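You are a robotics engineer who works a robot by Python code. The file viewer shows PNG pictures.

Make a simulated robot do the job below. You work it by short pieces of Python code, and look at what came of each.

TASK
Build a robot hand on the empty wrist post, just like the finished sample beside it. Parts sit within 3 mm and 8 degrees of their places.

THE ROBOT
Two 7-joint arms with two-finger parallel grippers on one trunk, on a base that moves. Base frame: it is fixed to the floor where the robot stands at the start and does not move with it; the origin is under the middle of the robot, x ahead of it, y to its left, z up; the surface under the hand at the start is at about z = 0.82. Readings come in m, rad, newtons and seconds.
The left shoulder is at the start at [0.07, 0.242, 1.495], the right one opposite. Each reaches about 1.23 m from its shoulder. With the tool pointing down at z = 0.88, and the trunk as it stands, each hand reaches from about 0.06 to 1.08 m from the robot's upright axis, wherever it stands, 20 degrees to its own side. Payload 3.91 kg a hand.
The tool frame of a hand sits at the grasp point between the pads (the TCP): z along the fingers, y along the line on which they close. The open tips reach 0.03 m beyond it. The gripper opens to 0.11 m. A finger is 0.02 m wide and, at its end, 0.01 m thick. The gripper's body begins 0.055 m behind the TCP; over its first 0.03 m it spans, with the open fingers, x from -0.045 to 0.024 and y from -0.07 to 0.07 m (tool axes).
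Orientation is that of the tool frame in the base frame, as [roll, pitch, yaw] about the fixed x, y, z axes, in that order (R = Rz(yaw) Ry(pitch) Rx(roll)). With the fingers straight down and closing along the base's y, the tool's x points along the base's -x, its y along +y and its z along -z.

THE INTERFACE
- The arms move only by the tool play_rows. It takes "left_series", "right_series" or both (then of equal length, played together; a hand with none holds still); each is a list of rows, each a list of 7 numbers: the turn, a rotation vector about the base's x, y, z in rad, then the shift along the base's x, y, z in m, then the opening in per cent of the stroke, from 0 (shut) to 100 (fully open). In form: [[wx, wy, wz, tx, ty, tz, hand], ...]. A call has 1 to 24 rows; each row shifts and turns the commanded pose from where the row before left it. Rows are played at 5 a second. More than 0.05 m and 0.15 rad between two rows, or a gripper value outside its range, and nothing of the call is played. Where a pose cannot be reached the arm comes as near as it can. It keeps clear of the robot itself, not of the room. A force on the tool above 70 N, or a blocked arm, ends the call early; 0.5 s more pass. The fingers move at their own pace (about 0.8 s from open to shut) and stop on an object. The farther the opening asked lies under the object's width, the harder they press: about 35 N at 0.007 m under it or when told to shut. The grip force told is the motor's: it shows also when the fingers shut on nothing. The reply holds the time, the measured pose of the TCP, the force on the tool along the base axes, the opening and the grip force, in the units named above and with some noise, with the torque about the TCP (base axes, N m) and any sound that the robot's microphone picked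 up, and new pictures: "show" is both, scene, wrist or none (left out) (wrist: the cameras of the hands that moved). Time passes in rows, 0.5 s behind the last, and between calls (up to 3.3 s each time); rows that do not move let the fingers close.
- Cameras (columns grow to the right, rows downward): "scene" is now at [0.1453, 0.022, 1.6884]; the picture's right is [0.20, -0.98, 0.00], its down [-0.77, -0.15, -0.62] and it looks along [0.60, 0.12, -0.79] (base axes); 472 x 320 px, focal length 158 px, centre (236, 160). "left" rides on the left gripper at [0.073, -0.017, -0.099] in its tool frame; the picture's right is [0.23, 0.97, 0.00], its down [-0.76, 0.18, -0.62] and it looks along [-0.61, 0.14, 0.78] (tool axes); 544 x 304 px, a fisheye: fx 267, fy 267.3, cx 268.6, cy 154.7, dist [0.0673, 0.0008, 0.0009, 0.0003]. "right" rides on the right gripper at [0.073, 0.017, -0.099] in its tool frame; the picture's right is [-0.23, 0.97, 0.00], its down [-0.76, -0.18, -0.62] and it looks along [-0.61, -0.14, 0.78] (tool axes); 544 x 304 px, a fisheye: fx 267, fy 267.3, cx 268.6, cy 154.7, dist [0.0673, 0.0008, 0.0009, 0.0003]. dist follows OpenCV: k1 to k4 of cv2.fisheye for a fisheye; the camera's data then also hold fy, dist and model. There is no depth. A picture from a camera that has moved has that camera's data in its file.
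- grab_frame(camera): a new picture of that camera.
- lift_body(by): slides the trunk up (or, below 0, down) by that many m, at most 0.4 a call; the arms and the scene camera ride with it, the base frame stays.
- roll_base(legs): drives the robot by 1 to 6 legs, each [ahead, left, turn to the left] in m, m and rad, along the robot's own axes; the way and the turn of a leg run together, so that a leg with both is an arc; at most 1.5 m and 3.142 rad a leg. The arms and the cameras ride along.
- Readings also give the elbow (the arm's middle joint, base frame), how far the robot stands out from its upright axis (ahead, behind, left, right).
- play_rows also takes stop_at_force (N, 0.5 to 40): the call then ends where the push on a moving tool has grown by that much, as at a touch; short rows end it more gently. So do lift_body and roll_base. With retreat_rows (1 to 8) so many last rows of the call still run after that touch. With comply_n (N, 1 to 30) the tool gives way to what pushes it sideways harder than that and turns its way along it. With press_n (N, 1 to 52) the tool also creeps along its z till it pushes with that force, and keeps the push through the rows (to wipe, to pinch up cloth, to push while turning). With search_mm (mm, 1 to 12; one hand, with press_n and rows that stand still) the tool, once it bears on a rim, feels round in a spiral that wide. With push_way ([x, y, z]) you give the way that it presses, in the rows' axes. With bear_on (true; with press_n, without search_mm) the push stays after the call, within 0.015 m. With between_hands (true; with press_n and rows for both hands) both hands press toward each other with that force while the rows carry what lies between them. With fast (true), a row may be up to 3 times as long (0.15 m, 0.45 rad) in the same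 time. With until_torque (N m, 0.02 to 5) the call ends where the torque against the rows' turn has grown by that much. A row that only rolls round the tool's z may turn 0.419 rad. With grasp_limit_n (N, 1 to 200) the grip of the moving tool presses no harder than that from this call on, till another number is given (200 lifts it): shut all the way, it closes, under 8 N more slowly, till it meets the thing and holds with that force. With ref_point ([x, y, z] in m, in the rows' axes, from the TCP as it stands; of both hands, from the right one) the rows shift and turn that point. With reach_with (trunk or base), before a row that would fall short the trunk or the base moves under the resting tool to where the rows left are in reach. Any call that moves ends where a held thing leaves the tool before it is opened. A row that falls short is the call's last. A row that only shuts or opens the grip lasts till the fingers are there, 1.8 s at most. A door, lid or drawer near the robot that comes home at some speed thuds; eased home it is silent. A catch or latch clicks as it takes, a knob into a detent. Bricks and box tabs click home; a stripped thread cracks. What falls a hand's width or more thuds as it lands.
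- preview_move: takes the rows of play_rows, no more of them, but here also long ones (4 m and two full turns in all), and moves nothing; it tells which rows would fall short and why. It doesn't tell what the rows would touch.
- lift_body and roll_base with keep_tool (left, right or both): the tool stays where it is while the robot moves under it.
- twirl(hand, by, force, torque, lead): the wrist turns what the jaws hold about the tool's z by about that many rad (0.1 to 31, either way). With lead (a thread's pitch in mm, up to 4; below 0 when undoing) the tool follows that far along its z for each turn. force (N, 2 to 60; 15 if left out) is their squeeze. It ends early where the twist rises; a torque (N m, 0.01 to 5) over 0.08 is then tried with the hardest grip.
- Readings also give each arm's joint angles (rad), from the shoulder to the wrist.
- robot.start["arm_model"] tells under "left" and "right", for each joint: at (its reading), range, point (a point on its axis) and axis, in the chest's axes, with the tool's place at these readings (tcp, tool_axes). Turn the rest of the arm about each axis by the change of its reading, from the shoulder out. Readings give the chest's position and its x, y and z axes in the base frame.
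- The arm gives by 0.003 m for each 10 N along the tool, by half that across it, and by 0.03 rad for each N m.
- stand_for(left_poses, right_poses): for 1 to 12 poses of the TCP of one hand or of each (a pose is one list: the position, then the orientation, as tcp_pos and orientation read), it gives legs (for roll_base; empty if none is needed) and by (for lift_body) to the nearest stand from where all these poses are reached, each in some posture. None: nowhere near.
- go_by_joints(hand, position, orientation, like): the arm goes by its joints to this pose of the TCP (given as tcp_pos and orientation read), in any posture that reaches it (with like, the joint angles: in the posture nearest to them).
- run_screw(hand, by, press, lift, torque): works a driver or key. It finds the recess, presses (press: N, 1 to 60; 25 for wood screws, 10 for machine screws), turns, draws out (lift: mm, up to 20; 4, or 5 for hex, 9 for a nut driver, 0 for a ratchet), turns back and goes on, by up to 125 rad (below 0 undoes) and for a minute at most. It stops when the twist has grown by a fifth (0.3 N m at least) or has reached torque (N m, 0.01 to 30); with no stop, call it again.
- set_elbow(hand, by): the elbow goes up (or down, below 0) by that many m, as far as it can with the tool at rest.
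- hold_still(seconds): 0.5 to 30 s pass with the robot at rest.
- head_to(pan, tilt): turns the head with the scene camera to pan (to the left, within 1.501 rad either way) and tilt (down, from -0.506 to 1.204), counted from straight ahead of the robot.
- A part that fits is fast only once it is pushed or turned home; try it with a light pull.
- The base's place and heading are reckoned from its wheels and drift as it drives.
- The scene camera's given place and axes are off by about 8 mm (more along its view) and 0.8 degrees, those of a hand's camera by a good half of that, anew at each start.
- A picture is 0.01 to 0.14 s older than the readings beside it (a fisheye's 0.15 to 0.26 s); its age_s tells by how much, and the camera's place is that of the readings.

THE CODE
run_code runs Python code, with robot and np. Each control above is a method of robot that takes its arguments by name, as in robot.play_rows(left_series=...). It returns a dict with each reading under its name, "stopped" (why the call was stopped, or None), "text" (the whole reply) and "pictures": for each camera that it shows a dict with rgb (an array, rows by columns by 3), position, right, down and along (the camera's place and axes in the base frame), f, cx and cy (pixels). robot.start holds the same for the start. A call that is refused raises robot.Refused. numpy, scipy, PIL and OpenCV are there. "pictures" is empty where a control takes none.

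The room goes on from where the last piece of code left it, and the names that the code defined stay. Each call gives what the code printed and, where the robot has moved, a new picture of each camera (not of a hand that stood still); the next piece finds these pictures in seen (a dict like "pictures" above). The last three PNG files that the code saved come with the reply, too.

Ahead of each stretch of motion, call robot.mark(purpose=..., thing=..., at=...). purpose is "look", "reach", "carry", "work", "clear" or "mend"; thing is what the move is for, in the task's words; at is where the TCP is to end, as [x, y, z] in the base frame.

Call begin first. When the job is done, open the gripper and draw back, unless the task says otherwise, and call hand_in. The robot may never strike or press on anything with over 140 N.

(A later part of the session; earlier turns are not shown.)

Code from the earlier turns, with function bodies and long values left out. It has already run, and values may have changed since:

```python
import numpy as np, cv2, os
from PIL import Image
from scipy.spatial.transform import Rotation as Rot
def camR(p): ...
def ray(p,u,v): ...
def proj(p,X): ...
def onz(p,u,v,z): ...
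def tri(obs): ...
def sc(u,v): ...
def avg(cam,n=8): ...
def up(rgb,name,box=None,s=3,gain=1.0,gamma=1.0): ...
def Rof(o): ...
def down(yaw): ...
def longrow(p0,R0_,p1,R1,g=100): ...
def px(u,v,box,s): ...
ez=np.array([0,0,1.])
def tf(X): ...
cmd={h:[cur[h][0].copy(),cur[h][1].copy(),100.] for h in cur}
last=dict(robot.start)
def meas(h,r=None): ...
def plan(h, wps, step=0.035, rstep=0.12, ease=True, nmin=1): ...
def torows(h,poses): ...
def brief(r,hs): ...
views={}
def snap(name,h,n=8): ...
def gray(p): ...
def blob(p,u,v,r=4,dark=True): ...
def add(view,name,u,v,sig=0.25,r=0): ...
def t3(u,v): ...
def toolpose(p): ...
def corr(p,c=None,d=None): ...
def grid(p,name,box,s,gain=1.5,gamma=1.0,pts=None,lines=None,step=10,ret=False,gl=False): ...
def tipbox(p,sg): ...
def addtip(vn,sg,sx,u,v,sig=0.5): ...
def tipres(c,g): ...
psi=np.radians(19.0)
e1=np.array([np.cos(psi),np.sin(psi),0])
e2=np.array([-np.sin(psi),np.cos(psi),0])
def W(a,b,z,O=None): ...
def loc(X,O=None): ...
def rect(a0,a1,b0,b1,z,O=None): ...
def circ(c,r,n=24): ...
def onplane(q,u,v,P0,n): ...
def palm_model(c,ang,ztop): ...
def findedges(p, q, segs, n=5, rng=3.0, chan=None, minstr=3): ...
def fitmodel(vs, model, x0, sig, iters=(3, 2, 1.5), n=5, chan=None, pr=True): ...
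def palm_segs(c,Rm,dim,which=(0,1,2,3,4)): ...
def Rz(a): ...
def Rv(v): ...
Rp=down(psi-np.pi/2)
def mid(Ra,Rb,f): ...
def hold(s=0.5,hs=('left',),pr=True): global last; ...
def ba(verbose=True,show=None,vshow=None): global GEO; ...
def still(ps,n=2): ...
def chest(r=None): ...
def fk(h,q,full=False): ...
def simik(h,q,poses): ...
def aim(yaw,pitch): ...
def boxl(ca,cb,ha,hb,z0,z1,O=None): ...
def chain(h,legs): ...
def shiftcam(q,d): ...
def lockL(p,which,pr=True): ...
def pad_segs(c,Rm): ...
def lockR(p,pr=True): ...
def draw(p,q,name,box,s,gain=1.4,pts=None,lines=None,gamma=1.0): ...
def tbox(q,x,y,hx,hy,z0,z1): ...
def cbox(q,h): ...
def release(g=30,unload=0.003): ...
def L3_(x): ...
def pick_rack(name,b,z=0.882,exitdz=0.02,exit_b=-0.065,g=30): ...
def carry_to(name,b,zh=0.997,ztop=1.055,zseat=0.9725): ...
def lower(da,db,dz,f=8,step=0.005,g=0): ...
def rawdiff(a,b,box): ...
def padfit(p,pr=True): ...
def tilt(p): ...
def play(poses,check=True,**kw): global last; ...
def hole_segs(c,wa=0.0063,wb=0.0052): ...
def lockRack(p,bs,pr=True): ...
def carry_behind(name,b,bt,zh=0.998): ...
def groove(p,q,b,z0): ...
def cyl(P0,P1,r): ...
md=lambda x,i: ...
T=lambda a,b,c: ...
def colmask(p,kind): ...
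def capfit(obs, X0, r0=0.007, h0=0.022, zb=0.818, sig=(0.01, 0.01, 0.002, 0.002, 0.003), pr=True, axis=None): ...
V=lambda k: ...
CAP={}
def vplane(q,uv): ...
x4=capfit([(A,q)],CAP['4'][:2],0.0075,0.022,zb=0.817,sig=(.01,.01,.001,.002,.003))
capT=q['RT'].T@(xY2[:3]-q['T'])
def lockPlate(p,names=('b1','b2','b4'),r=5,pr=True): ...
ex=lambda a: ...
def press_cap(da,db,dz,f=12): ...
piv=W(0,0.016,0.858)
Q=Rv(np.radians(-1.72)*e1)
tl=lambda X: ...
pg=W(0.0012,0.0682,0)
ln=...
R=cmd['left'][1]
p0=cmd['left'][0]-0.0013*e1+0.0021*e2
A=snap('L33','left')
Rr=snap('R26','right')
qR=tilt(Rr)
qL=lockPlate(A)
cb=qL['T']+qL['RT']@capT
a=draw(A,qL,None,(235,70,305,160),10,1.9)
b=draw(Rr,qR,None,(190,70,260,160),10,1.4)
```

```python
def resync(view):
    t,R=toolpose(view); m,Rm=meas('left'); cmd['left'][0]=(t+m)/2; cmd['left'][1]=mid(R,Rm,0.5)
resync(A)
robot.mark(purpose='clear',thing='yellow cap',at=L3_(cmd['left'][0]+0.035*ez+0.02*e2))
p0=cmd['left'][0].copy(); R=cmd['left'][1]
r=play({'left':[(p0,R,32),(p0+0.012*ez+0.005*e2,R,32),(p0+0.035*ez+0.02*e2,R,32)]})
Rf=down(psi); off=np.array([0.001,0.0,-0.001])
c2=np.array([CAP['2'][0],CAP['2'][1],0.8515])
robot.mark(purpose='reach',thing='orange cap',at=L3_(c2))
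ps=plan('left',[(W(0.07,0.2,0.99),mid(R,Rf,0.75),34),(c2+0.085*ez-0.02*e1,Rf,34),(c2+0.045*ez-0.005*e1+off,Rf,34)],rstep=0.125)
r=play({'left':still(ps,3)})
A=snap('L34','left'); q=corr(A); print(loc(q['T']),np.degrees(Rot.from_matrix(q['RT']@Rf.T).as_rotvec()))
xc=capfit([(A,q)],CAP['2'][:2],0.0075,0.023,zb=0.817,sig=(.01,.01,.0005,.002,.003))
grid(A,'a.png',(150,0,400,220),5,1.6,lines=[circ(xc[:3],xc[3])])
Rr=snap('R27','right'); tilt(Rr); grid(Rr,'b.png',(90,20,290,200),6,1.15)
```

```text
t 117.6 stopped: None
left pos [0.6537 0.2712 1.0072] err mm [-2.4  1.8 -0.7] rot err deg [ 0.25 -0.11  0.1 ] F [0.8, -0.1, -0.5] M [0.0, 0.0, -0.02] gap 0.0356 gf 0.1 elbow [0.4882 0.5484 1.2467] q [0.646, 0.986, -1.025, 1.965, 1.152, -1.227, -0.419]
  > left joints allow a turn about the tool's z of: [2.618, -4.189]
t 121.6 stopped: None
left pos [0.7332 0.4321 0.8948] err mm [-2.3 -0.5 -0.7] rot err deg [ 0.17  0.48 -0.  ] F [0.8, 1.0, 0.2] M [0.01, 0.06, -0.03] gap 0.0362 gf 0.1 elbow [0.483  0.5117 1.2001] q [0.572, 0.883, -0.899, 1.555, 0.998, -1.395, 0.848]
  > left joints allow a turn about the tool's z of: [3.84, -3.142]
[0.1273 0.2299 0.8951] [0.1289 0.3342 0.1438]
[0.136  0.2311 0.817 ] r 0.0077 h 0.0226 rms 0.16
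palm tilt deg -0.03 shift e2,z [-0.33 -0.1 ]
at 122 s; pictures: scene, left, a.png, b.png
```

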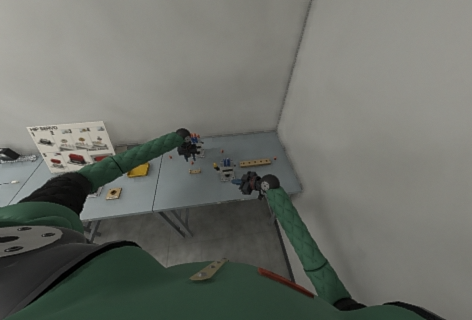

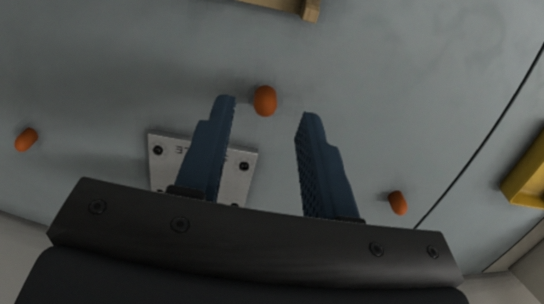

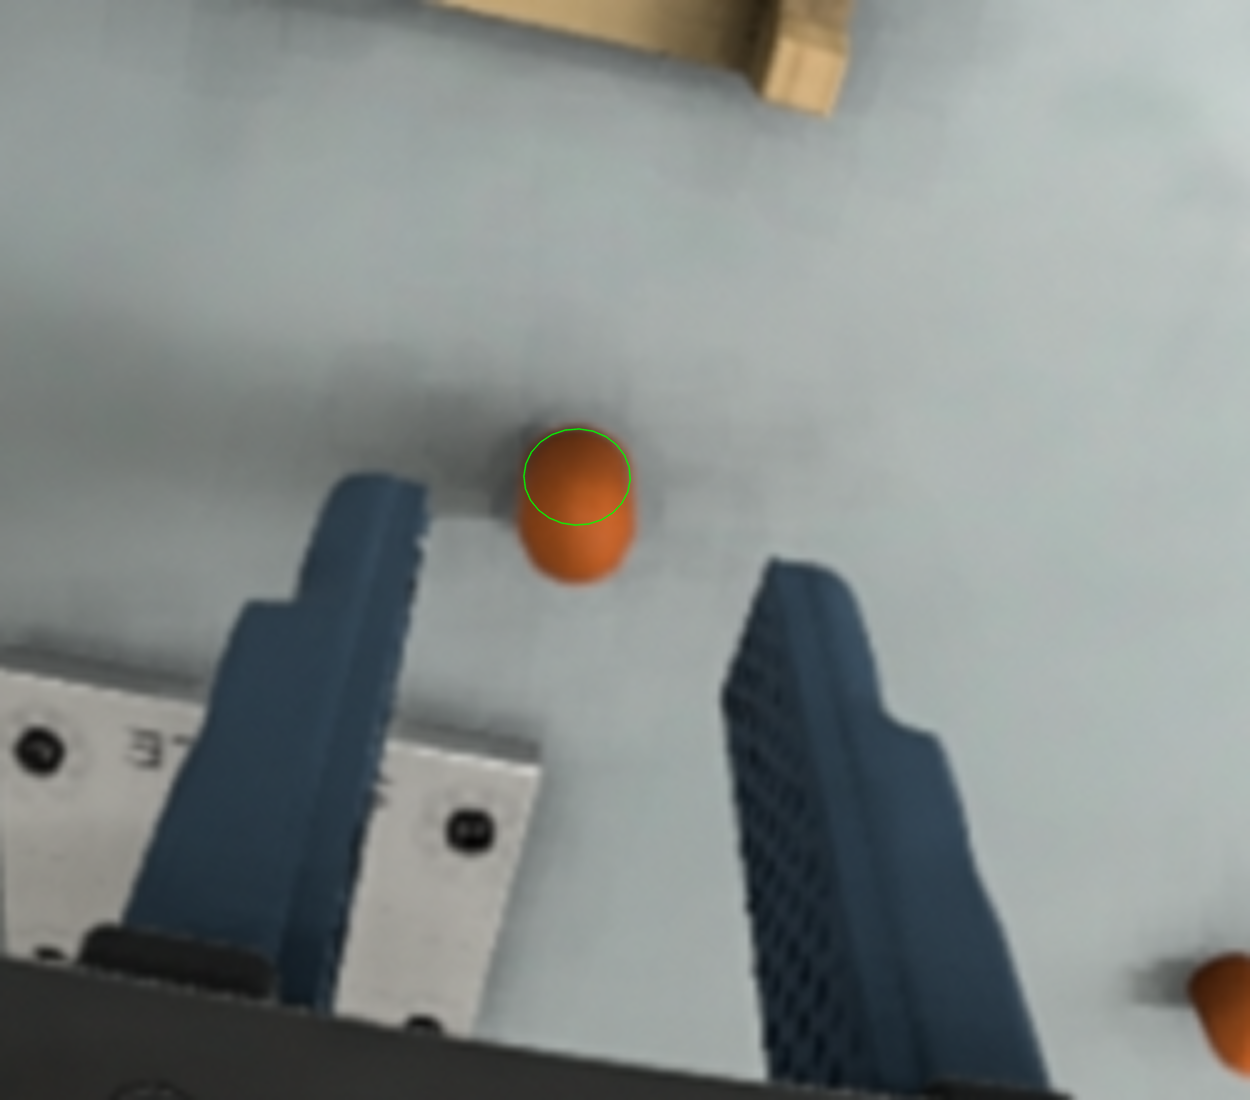

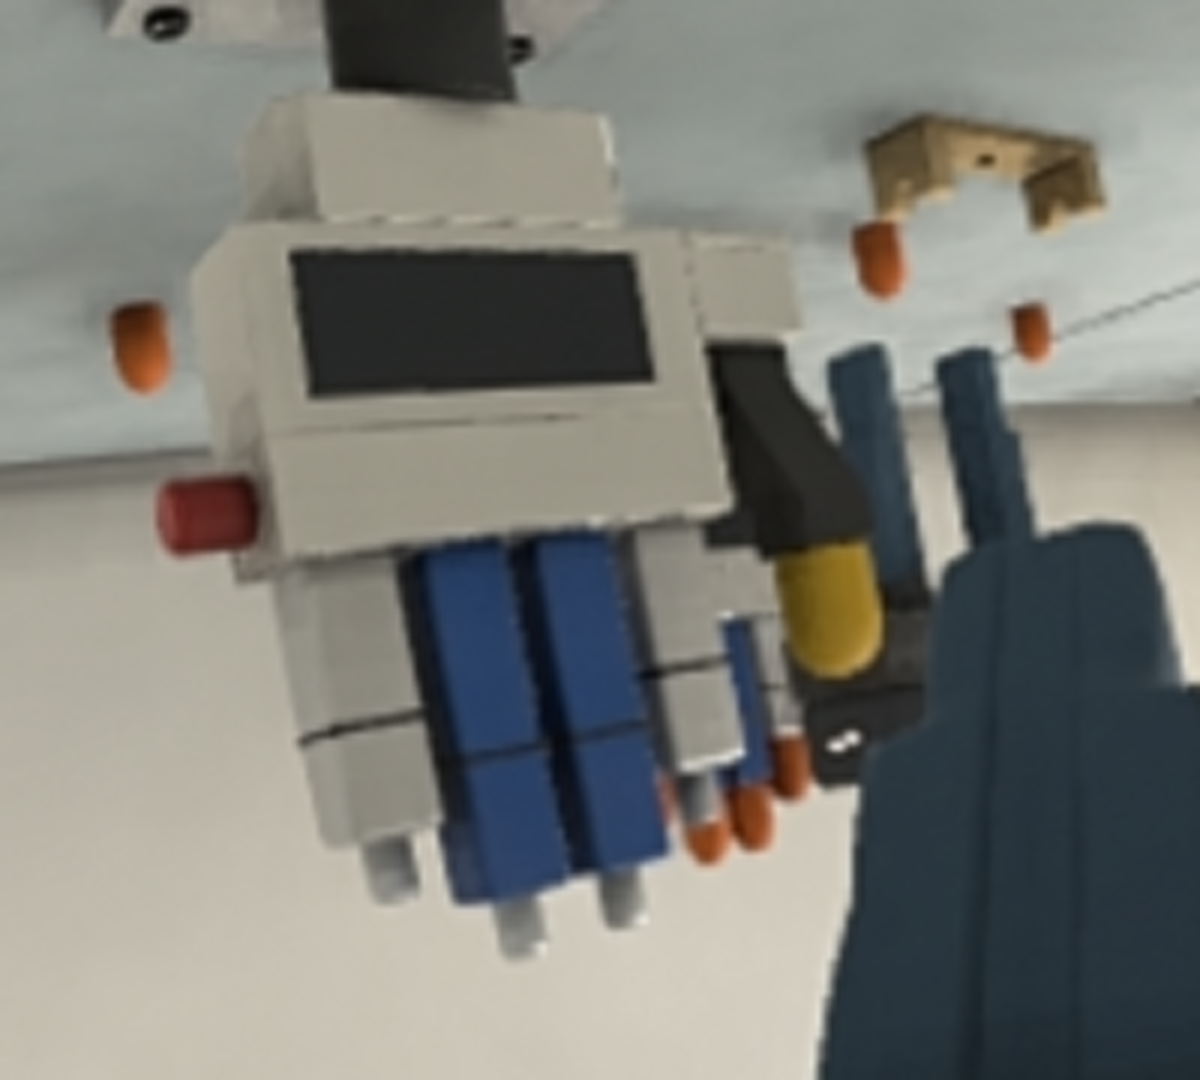

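```python
E=Rf.T@Rv(np.radians([0.1,0.3,0.07]))@Rf
def grasp_cap(q,xc,R,ztcp=0.8522):
    d=np.array([xc[0],xc[1],ztcp])-q['T']; tg=cmd['left'][0]+d
    ps=plan('left',[(tg+0.022*ez,R,30),(tg,R,26)],step=0.014)+[(tg,R,26),(tg,R,0)]
    return play({'left':ps})
xc=capfit([(A,q)],CAP['2'][:2],0.0075,0.023,zb=0.818,sig=(.01,.01,.0005,.002,.003))
r=grasp_cap(q,xc,Rf@E.T)
A=snap('L35','left'); q=corr(A); print(loc(q['T']),np.degrees(Rot.from_matrix(q['RT']@Rf.T).as_rotvec()))
x2=capfit([(A,q)],xc[:2],0.0076,0.0228,zb=0.818,sig=(.003,.003,.001,.0001,.0002))
capT=q['RT'].T@(x2[:3]-q['T']); print(capT)
grid(A,'a.png',(220,60,320,180),8,1.8,lines=[circ(x2[:3],x2[3])])
CAP['1']=capfit([V('L34'),V('L0'),V('L2')],CAP['1'][:2]); CAP['3']=capfit([V('L34'),V('L10'),V('L12'),V('L17'),V('L26')][:4],CAP['3'][:2])
```

```text
[0.1356 0.231  0.818 ] r 0.0077 h 0.0225 rms 0.16
t 123.6 stopped: None
left pos [0.7409 0.4358 0.8496] err mm [-2.1 -0.4 -3. ] rot err deg [-0.02  0.56  0.13] F [-0.4, 1.1, 0.5] M [-0.01, 0.02, 0.0] gap 0.0147 gf 35.4 elbow [0.4764 0.4968 1.1856] q [0.559, 0.84, -0.908, 1.464, 0.974, -1.337, 0.806]
  > left joints allow a turn about the tool's z of: [3.84, -3.142]
[0.1356 0.2309 0.8513] [-0.1339  0.2297  0.1062]
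[0.1345 0.2316 0.8189] r 0.0078 h 0.0228 rms 0.51
[0.001  0.0007 0.0324]
[0.2068 0.3816 0.8208] r 0.0069 h 0.0225 rms 0.59
[0.2152 0.0129 0.8168] r 0.0075 h 0.0228 rms 0.66
at 124 s; pictures: scene, left, a.png
```

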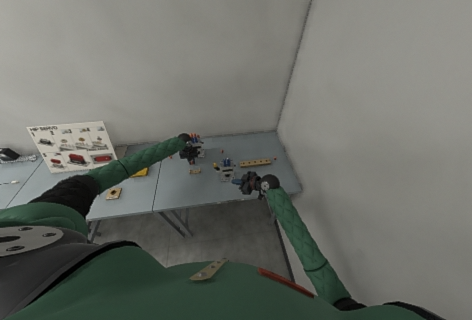

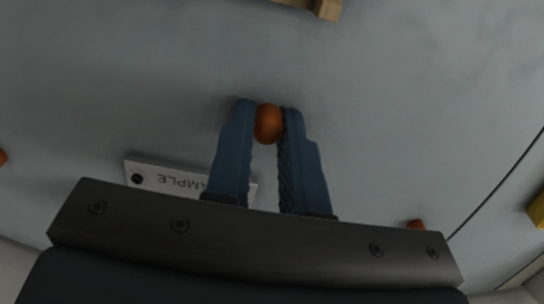

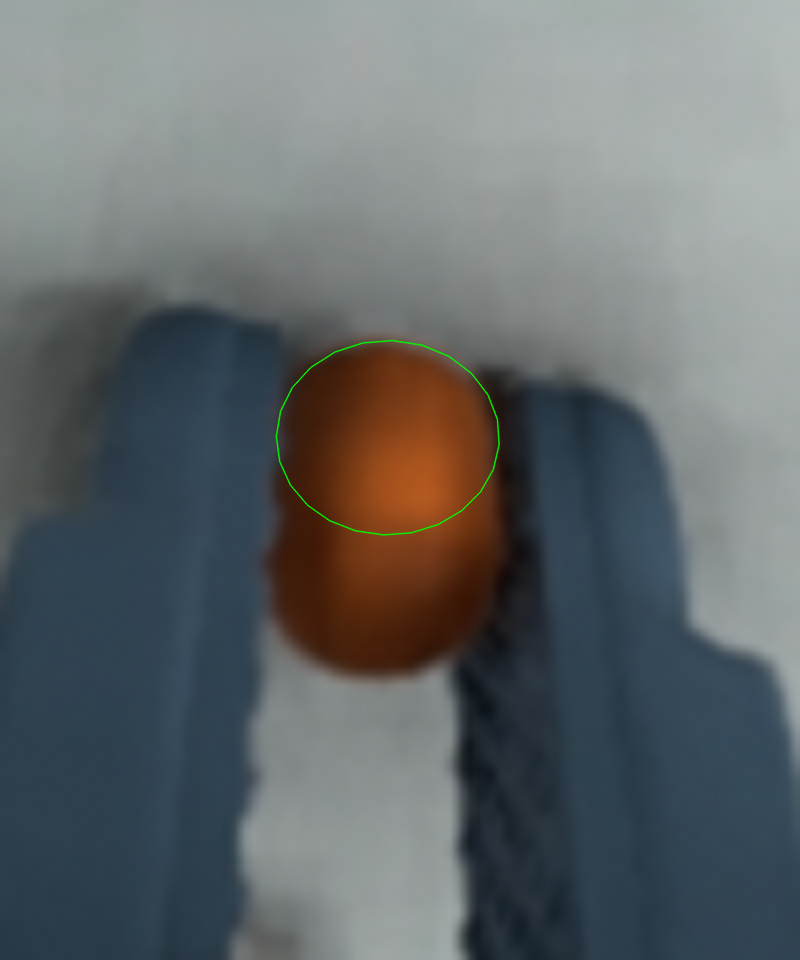

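```python
capT=np.array([0.0008,0.0002,0.0328])
RpE=Rp@E.T
def carry_cap(b,ztop,wps,off,gap=0.009):
    hov=W(0.0005,b,ztop+gap)-Rp@capT
    robot.mark(purpose='carry',thing='orange cap',at=L3_(hov-(gap+0.01)*ez))
    p0=cmd['left'][0].copy()
    ps=chain('left',[([(p0+0.03*ez,cmd['left'][1],0)],dict(step=0.016,ease=False)),(wps,dict(step=0.042,rstep=0.135,ease=False)),([(hov+off+0.012*ez,RpE,0),(hov+off,RpE,0)],dict(step=0.014))])
    return play({'left':still(ps,3)})
R=cmd['left'][1]
r=carry_cap(-0.03,0.983,[(W(0.11,0.21,0.96),mid(R,RpE,0.1),0),(W(0.05,0.1,1.05),mid(R,RpE,0.75),0),(W(0.005,-0.012,1.052),RpE,0)],np.array([0.0015,0.0,0.001]))
A=snap('L36','left'); Rr=snap('R28','right'); print(loc(toolpose(A)[0]),np.degrees(Rot.from_matrix(toolpose(A)[1]@Rp.T).as_rotvec()))
grid(A,'a.png',(215,0,345,170),8,1.6)
grid(Rr,'b.png',(125,120,225,200),12,1.2)
```

```text
t 128.2 stopped: None
left pos [0.6993 0.147  1.0239] err mm [-1.1  1.5 -1.9] rot err deg [0.36 0.08 0.45] F [-0.6, -0.3, 0.0] M [0.0, 0.01, 0.02] gap 0.0147 gf 34.5 elbow [0.5678 0.3957 1.2152] q [0.843, 0.684, -1.168, 1.847, 1.018, -1.623, -0.201]
  > left joints allow a turn about the tool's z of: [2.967, -3.491]
[ 0.0013 -0.0303  1.0235] [0.094  0.373  0.3766]
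at 128 s; pictures: scene, left, a.png, b.png
```

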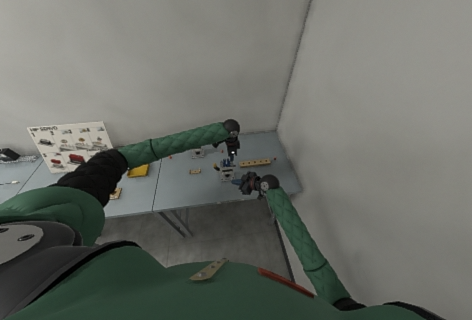

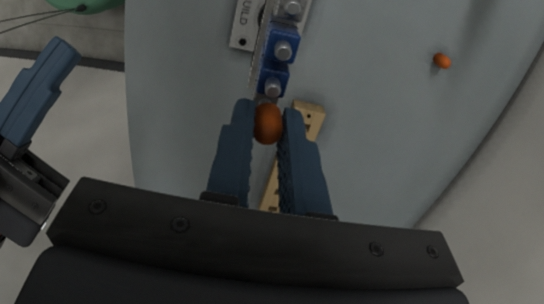

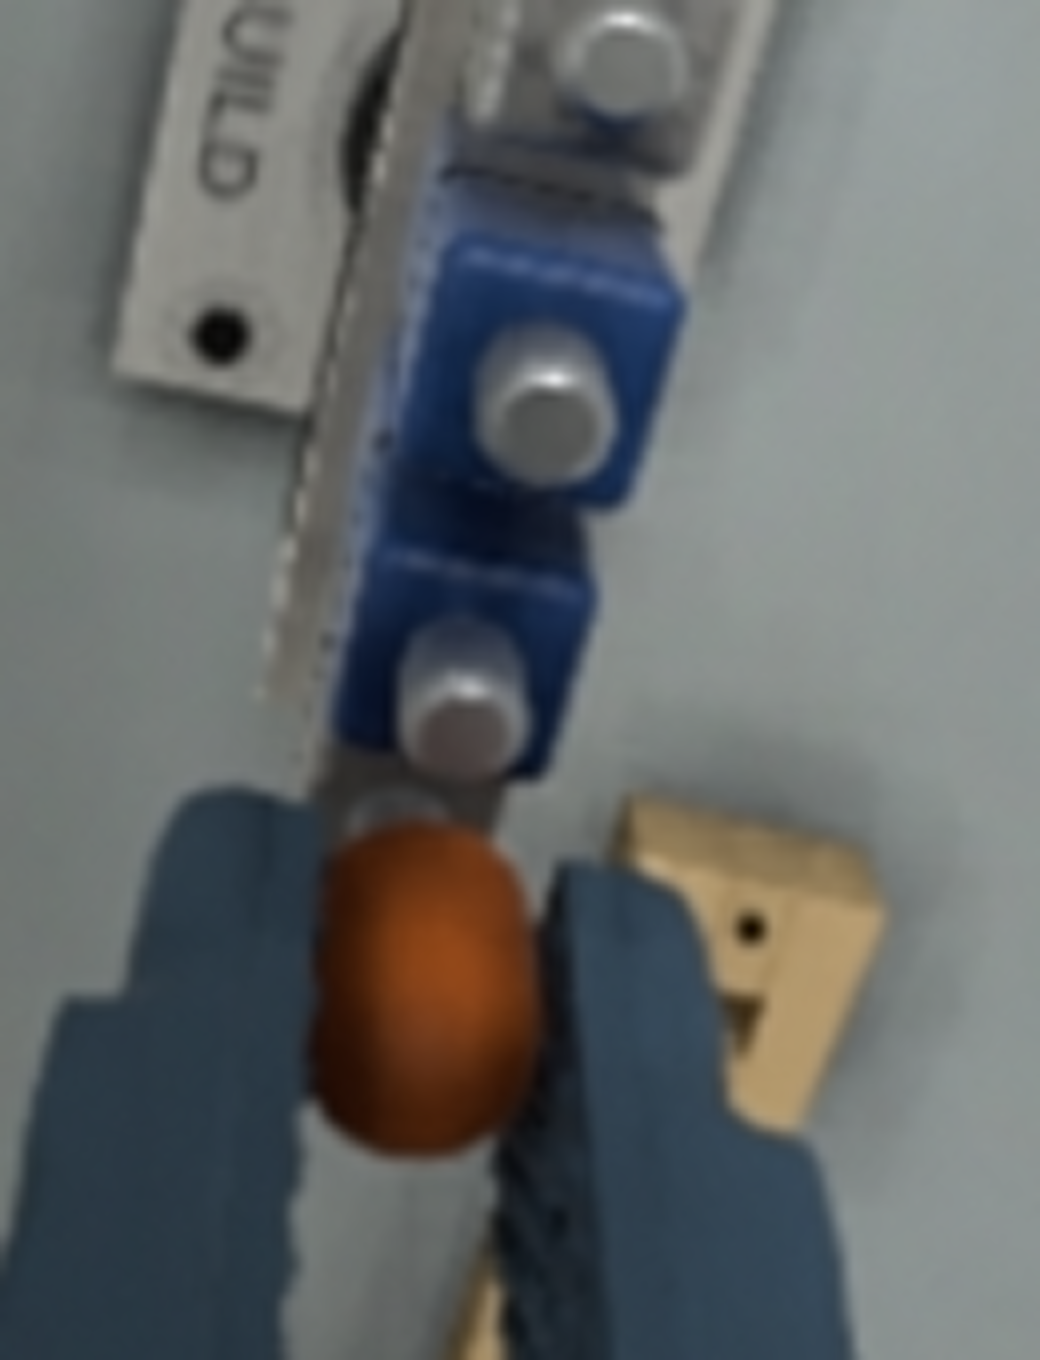

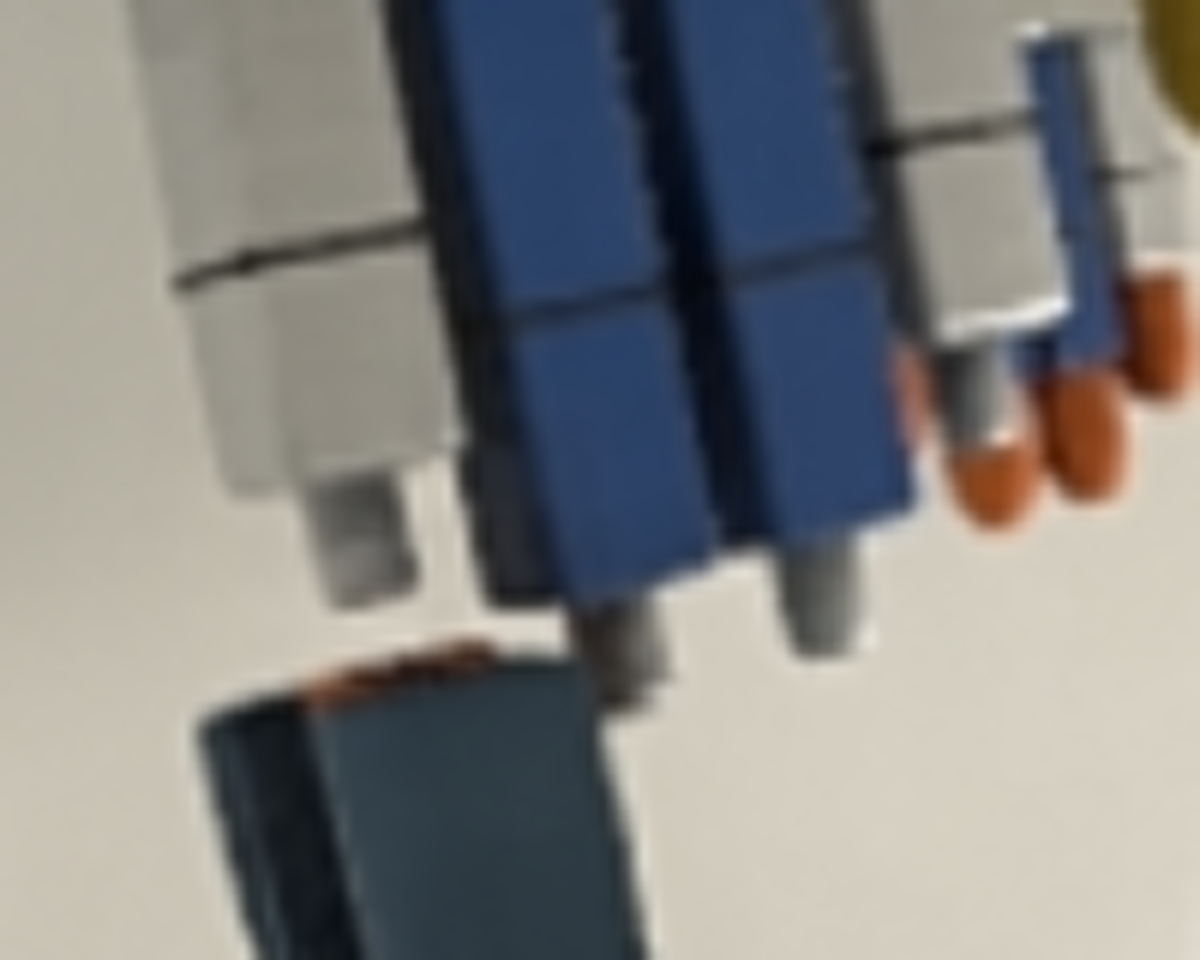

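```python
A=views['L36']; A.pop('d',None); qL=corr(A); qR=lockR(views['R28'])
pgs=[onz(qL,*px(*a,(215,0),8),z) for a,z in (((623,70),0.9832),((548,425),0.9982),((463,735),0.9982))]
for X in pgs: print('L peg',loc(X))
cb=qL['T']+qL['RT']@capT; print('cap base L',loc(cb))
ex=lambda a,e=0:loc(onplane(qR,*px(*a,(125,120),12),W(e,0,0),e1))
for n,a in dict(g4=(375,598),g4mid=(362,540),b3=(628,700),b2=(826,650),g1=(985,448),cap=(397,674)).items(): print('R',n,ex(a))
l=loc(pgs[2]); g4=W(l[0],l[1]-0.02,0)
ln=[circ(g4+0.9732*ez,0.004),circ(g4+0.9822*ez,0.004),circ(cb,0.0075),rect(l[0]-.0075,l[0]+.0075,l[1]-.0275,l[1]-.0125,0.9732),rect(l[0]-.0075,l[0]+.0075,l[1]-.0075,l[1]+.0075,0.9882)]+[circ(X,0.003) for X in pgs]
a=draw(A,qL,None,(245,60,300,130),14,2.0,lines=ln); b=draw(A,qL,None,(245,60,300,130),14,2.0)
Image.fromarray(np.hstack([a,b])).save('a.png')
```

```text
n [36] rms px 0.12 sd [0.41 0.45 0.19]
pad seen off by (e1,e2,z) mm [0.41 1.11 1.39]
L peg [0.0001 0.0284 0.9832]
L peg [-0.0002  0.0089  0.9982]
L peg [-0.0001 -0.0118  0.9982]
cap base L [ 0.0013 -0.0294  0.9907]
R g4 [-0.     -0.0306  0.9842]
R g4mid [ 0.     -0.0305  0.9796]
R b3 [-0.     -0.0109  0.9975]
R b2 [0.     0.0086 0.9981]
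R g1 [-0.      0.0291  0.9848]
R cap [-0.     -0.0302  0.9904]
at 128 s; pictures: a.png
```

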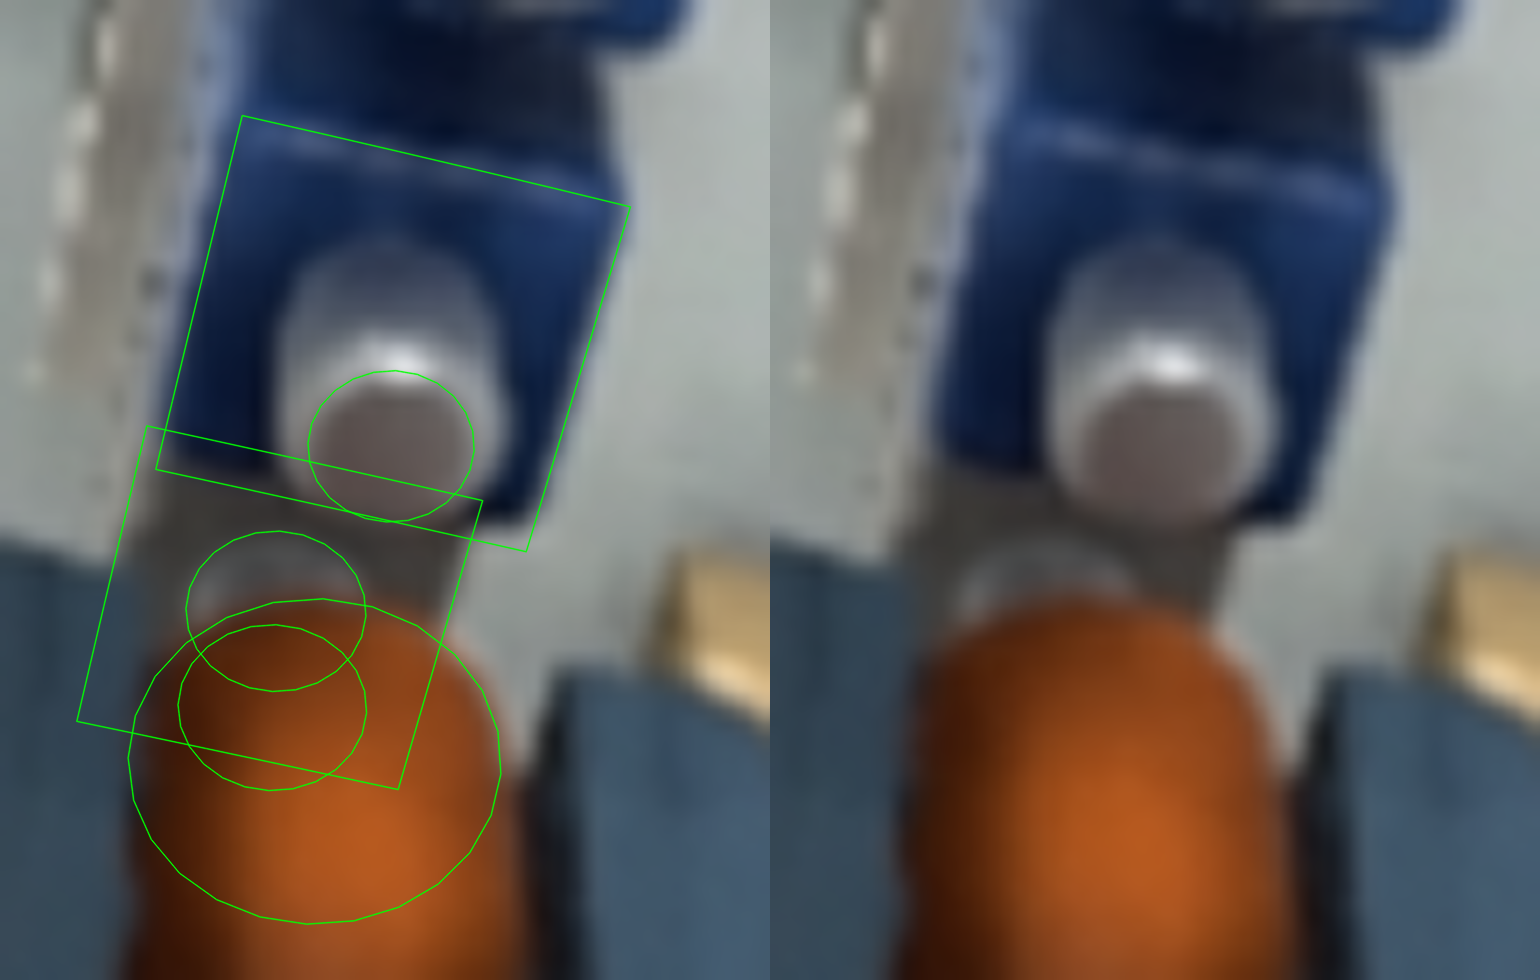

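```python
def set_on(da,db,dz):
    R=cmd['left'][1]; p0=cmd['left'][0]+da*e1+db*e2
    n=int(np.ceil(dz/0.003)); ps=[(p0-0.001*ez,R,0)]+[(p0-(0.001+(dz-0.001)*(i+1)/n)*ez,R,0) for i in range(n)]
    r=play({'left':still(ps,1)}); print(loc(meas('left')[0]),tf(last['left_wrist_force'])); return r
r=set_on(-0.0014,-0.00125,0.009)
A=snap('L37','left'); Rr=snap('R29','right'); tilt(Rr)
Image.fromarray(np.hstack([grid(A,None,(245,60,300,130),12,2.0),grid(Rr,None,(125,135,195,205),12,1.2)])).save('a.png')
```

```text
t 129.2 stopped: None
left pos [0.6977 0.1442 1.0147] err mm [-1.8  0.3 -2.1] rot err deg [0.36 0.08 0.45] F [-0.8, 0.5, -0.6] M [0.0, -0.01, -0.02] gap 0.0147 gf 34.7 elbow [0.5637 0.3923 1.2103] q [0.834, 0.679, -1.173, 1.841, 1.007, -1.614, -0.199]
  > left joints allow a turn about the tool's z of: [2.967, -3.665]
[-0.0013 -0.0316  1.0147] [-0.5936  0.7332 -0.6   ]
palm tilt deg -0.03 shift e2,z [-0.26 -0.24]
at 129 s; pictures: scene, left, a.png
```

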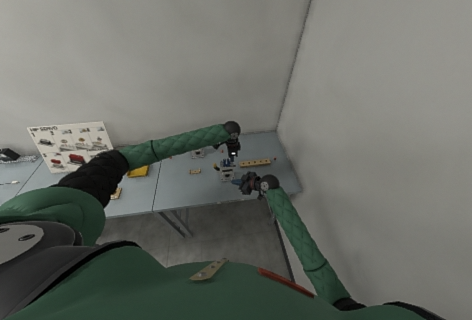

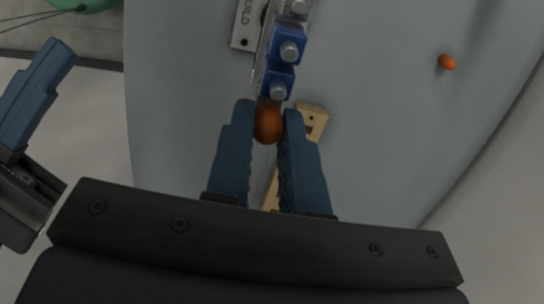

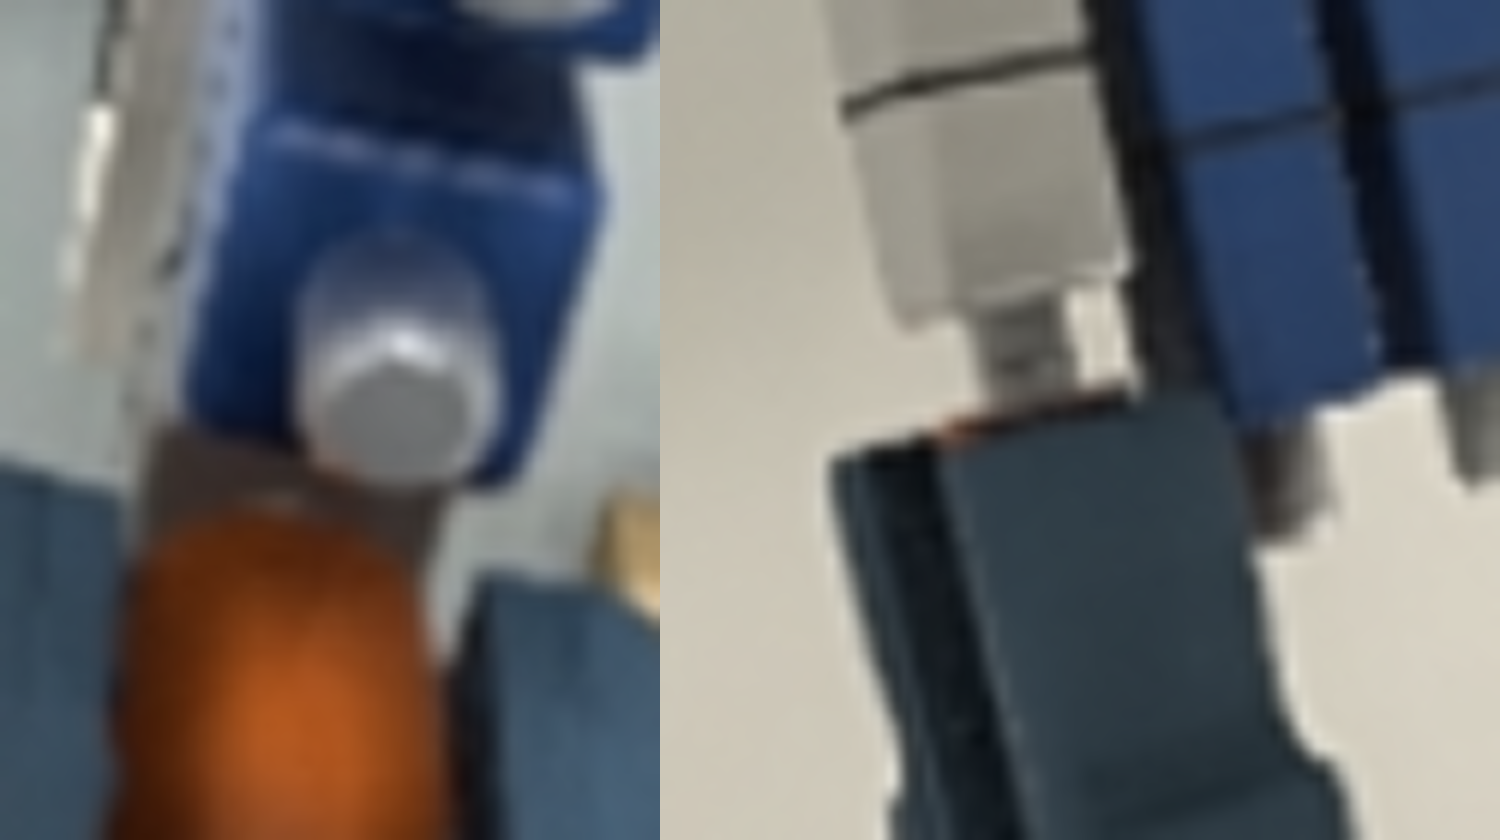

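```python
def push_home(dz):
    R=cmd['left'][1]; p0=cmd['left'][0].copy(); n=int(np.ceil(dz/0.003))
    r=play({'left':still([(p0-dz*(i+1)/n*ez,R,0) for i in range(n)],1)}); print(loc(meas('left')[0]),tf(last['left_wrist_force'])); return r
robot.mark(purpose='work',thing='orange cap',at=L3_(W(0,-0.031,1.0065)))
r=push_home(0.012)
Rr=snap('R30','right'); tilt(Rr); grid(Rr,'a.png',(115,120,215,200),10,1.2)
```

```text
t 130.3 stopped: None
left pos [0.699  0.1436 1.0088] err mm [-0.5 -0.3  4. ] rot err deg [ 0.55 -0.11  0.05] F [0.8, 0.4, 10.3] M [0.1, -0.04, -0.01] gap 0.0147 gf 34.9 elbow [0.5655 0.3929 1.2075] q [0.831, 0.675, -1.178, 1.831, 0.997, -1.606, -0.209]
  > left joints allow a turn about the tool's z of: [2.967, -3.665]
  > heard: snap
[-0.0002 -0.0326  1.0088] [ 0.8866  0.1178 10.3   ]
palm tilt deg 0.16 shift e2,z [-0.17 -0.05]
at 130 s; pictures: scene, left, a.png
```

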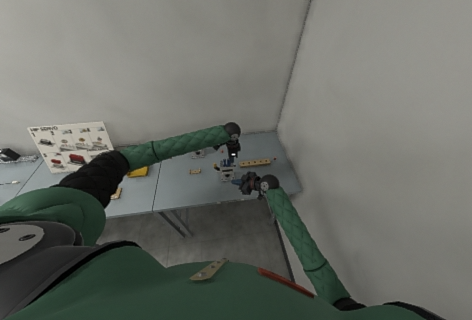

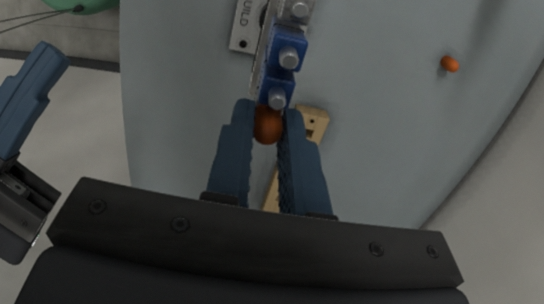

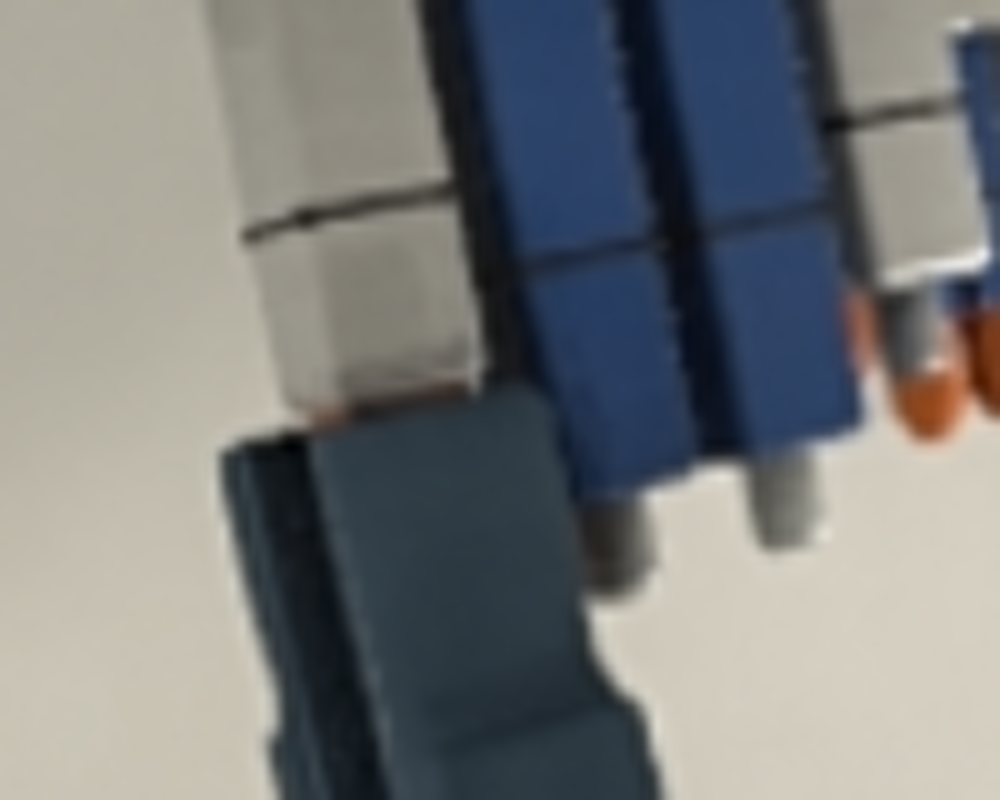

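```python
robot.mark(purpose='clear',thing='orange cap',at=L3_(W(0,-0.065,1.02)))
r=play({'left':release(30,0.005)})
c4=np.array([x4[0],x4[1],0.8535]); off=np.array([0.0012,-0.0005,0.001])
robot.mark(purpose='reach',thing='orange cap',at=L3_(c4))
ps=plan('left',[(W(0.001,-0.068,1.02),RpE,30),(W(0.075,-0.3,0.955),RpE,32),(c4+0.042*ez+0.004*e2+off,RpE,32)],step=0.04)
r=play({'left':still(ps,3)})
A=snap('L38','left'); q=corr(A); print(loc(q['T']),np.degrees(Rot.from_matrix(q['RT']@Rp.T).as_rotvec()))
xc=capfit([(A,q)],x4[:2],0.0077,0.0226,zb=0.8175,sig=(.01,.01,.0005,.002,.003))
grid(A,'a.png',(150,0,400,220),4,1.6,lines=[circ(xc[:3],xc[3])])
Rr=snap('R31','right'); tilt(Rr); grid(Rr,'b.png',(90,20,290,200),6,1.15)
```

```text
t 131.2 stopped: None
left pos [0.697  0.1437 1.0083] err mm [-2.5 -0.2 -1.5] rot err deg [ 0.47 -0.08 -0.24] F [0.4, -0.3, 0.0] M [0.01, 0.01, 0.01] gap 0.0331 gf 0.0 elbow [0.5653 0.3937 1.2105] q [0.829, 0.675, -1.178, 1.834, 0.997, -1.606, -0.208]
  > left joints allow a turn about the tool's z of: [2.967, -3.665]
t 135.2 stopped: None
left pos [ 0.8891 -0.1253  0.8932] err mm [-1.1  0.2 -3.3] rot err deg [ 0.51 -0.19 -0.24] F [0.5, 0.8, 0.1] M [0.01, 0.01, 0.0] gap 0.0343 gf 0.0 elbow [0.5602 0.0284 1.1981] q [0.969, 0.003, -1.243, 0.86, 0.906, -1.395, -0.428]
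  > left joints allow a turn about the tool's z of: [2.618, -3.491]
[ 0.0925 -0.3476  0.8933] [ 0.1879 -0.0638 -0.2045]
[ 0.0917 -0.3485  0.8175] r 0.0077 h 0.0236 rms 0.12
palm tilt deg 0.08 shift e2,z [0.02 0.06]
at 135 s; pictures: scene, left, a.png, b.png
```

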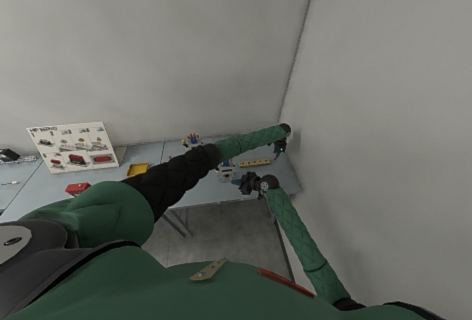

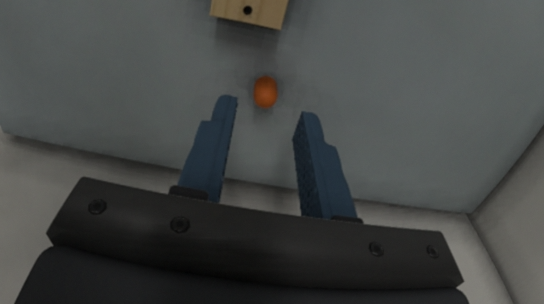

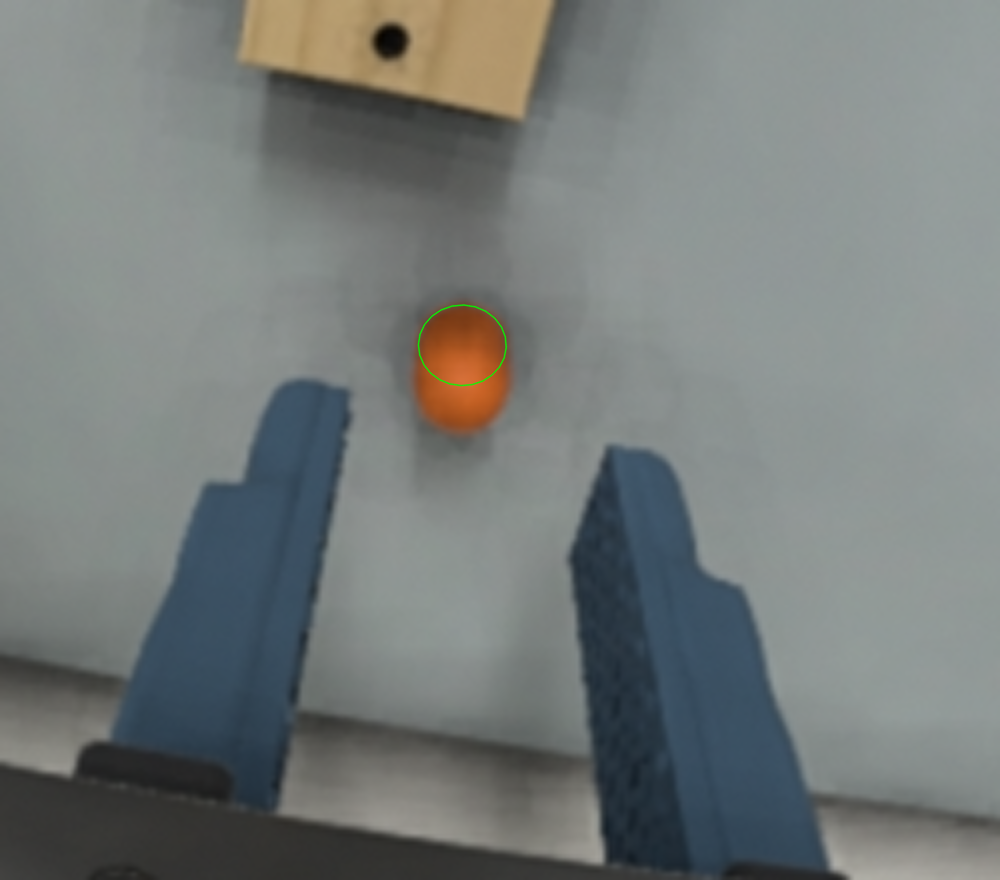

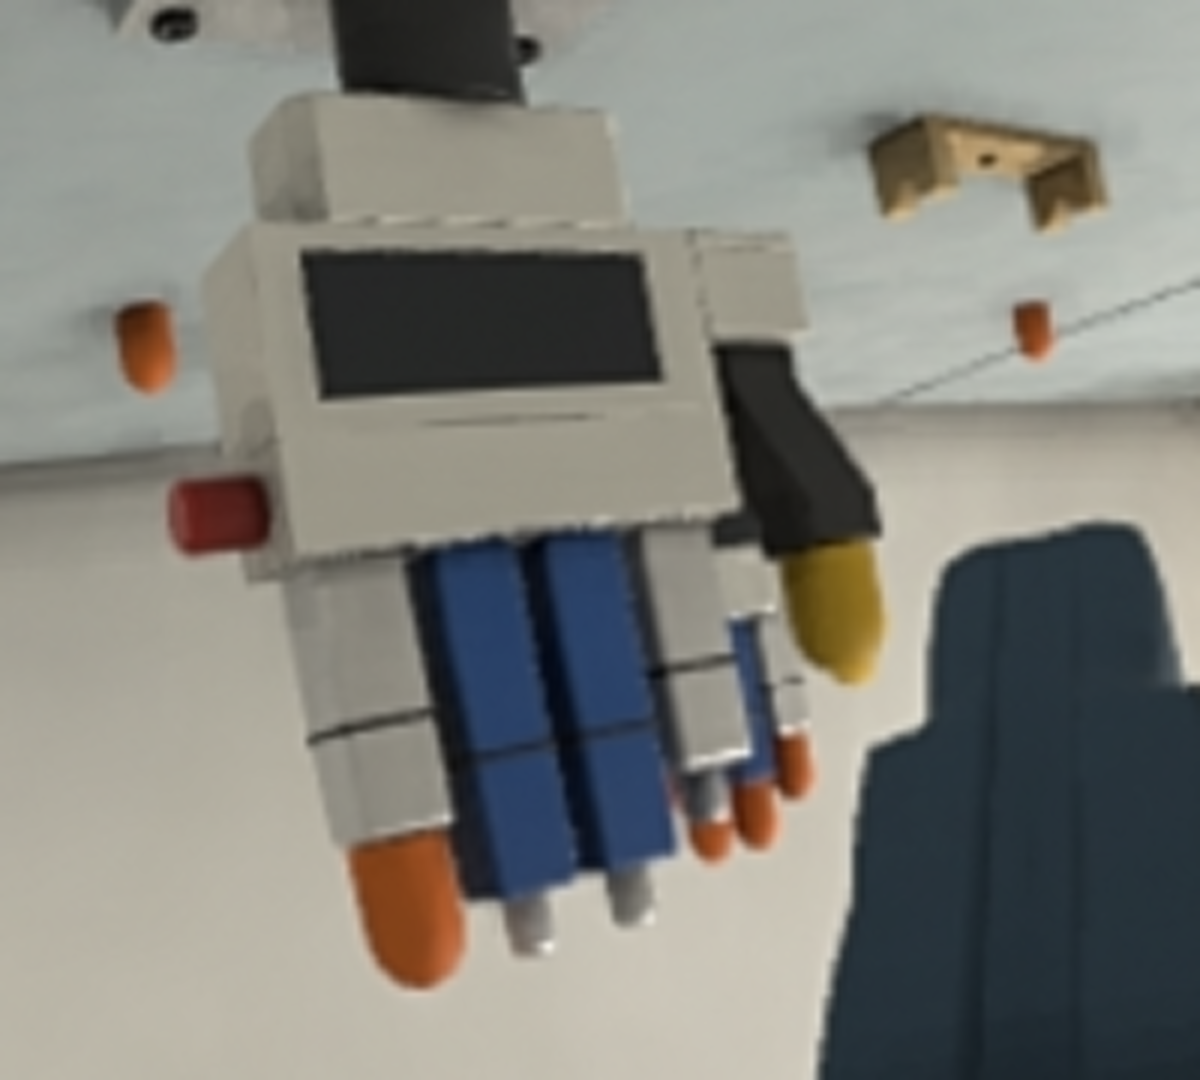

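```python
r=grasp_cap(q,xc-np.r_[0.0005*e2,0,0],RpE,0.8535)
A=snap('L39','left'); q=corr(A); print(loc(q['T']))
x2=capfit([(A,q)],xc[:2],0.0076,0.0228,zb=0.8185,sig=(.003,.003,.001,.0001,.0002))
capT=q['RT'].T@(x2[:3]-q['T']); print(capT); capT[1]=0.0002
grid(A,'c.png',(220,60,320,180),5,1.8,lines=[circ(x2[:3],x2[3])])
if 0.013<last['left_finger_gap']<0.016:
    r=carry_cap(-0.0108,0.998,[(W(0.085,-0.31,0.94),RpE,0),(W(0.03,-0.1,1.05),RpE,0),(W(0.005,-0.025,1.062),RpE,0)],np.array([0.0008,-0.0008,0.0015]),gap=0.007)
    A=snap('L40','left'); Rr=snap('R32','right'); print(loc(toolpose(A)[0]),np.degrees(Rot.from_matrix(toolpose(A)[1]@Rp.T).as_rotvec()))
    grid(A,'a.png',(235,20,325,150),10,1.8)
    grid(Rr,'b.png',(140,130,220,200),14,1.2)
```

```text
t 137.0 stopped: None
left pos [ 0.8873 -0.1272  0.8544] err mm [-2.7 -0.1 -2.3] rot err deg [ 0.05  0.09 -0.3 ] F [-1.0, -0.6, 0.6] M [-0.02, 0.0, 0.01] gap 0.0141 gf 34.9 elbow [0.546  0.0127 1.1886] q [0.946, -0.035, -1.241, 0.761, 0.895, -1.333, -0.475]
  > left joints allow a turn about the tool's z of: [2.443, -3.316]
[ 0.091  -0.35    0.8548]
[ 0.0907 -0.349   0.8213] r 0.0076 h 0.0231 rms 0.57
[ 0.001  -0.0001  0.0335]
t 141.6 stopped: None
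left pos [0.6909 0.1622 1.0386] err mm [-2.6 -0.5 -1.4] rot err deg [ 0.34  0.13 -0.24] F [-0.8, -0.9, -0.7] M [-0.02, -0.01, 0.02] gap 0.0141 gf 35.1 elbow [0.5645 0.4092 1.2223] q [0.84, 0.719, -1.147, 1.887, 1.033, -1.637, -0.211]
  > left joints allow a turn about the tool's z of: [2.967, -3.491]
[-0.0007 -0.0128  1.04  ] [-0.0314  0.1495 -0.283 ]
at 142 s; pictures: scene, left, c.png, a.png, b.png
```

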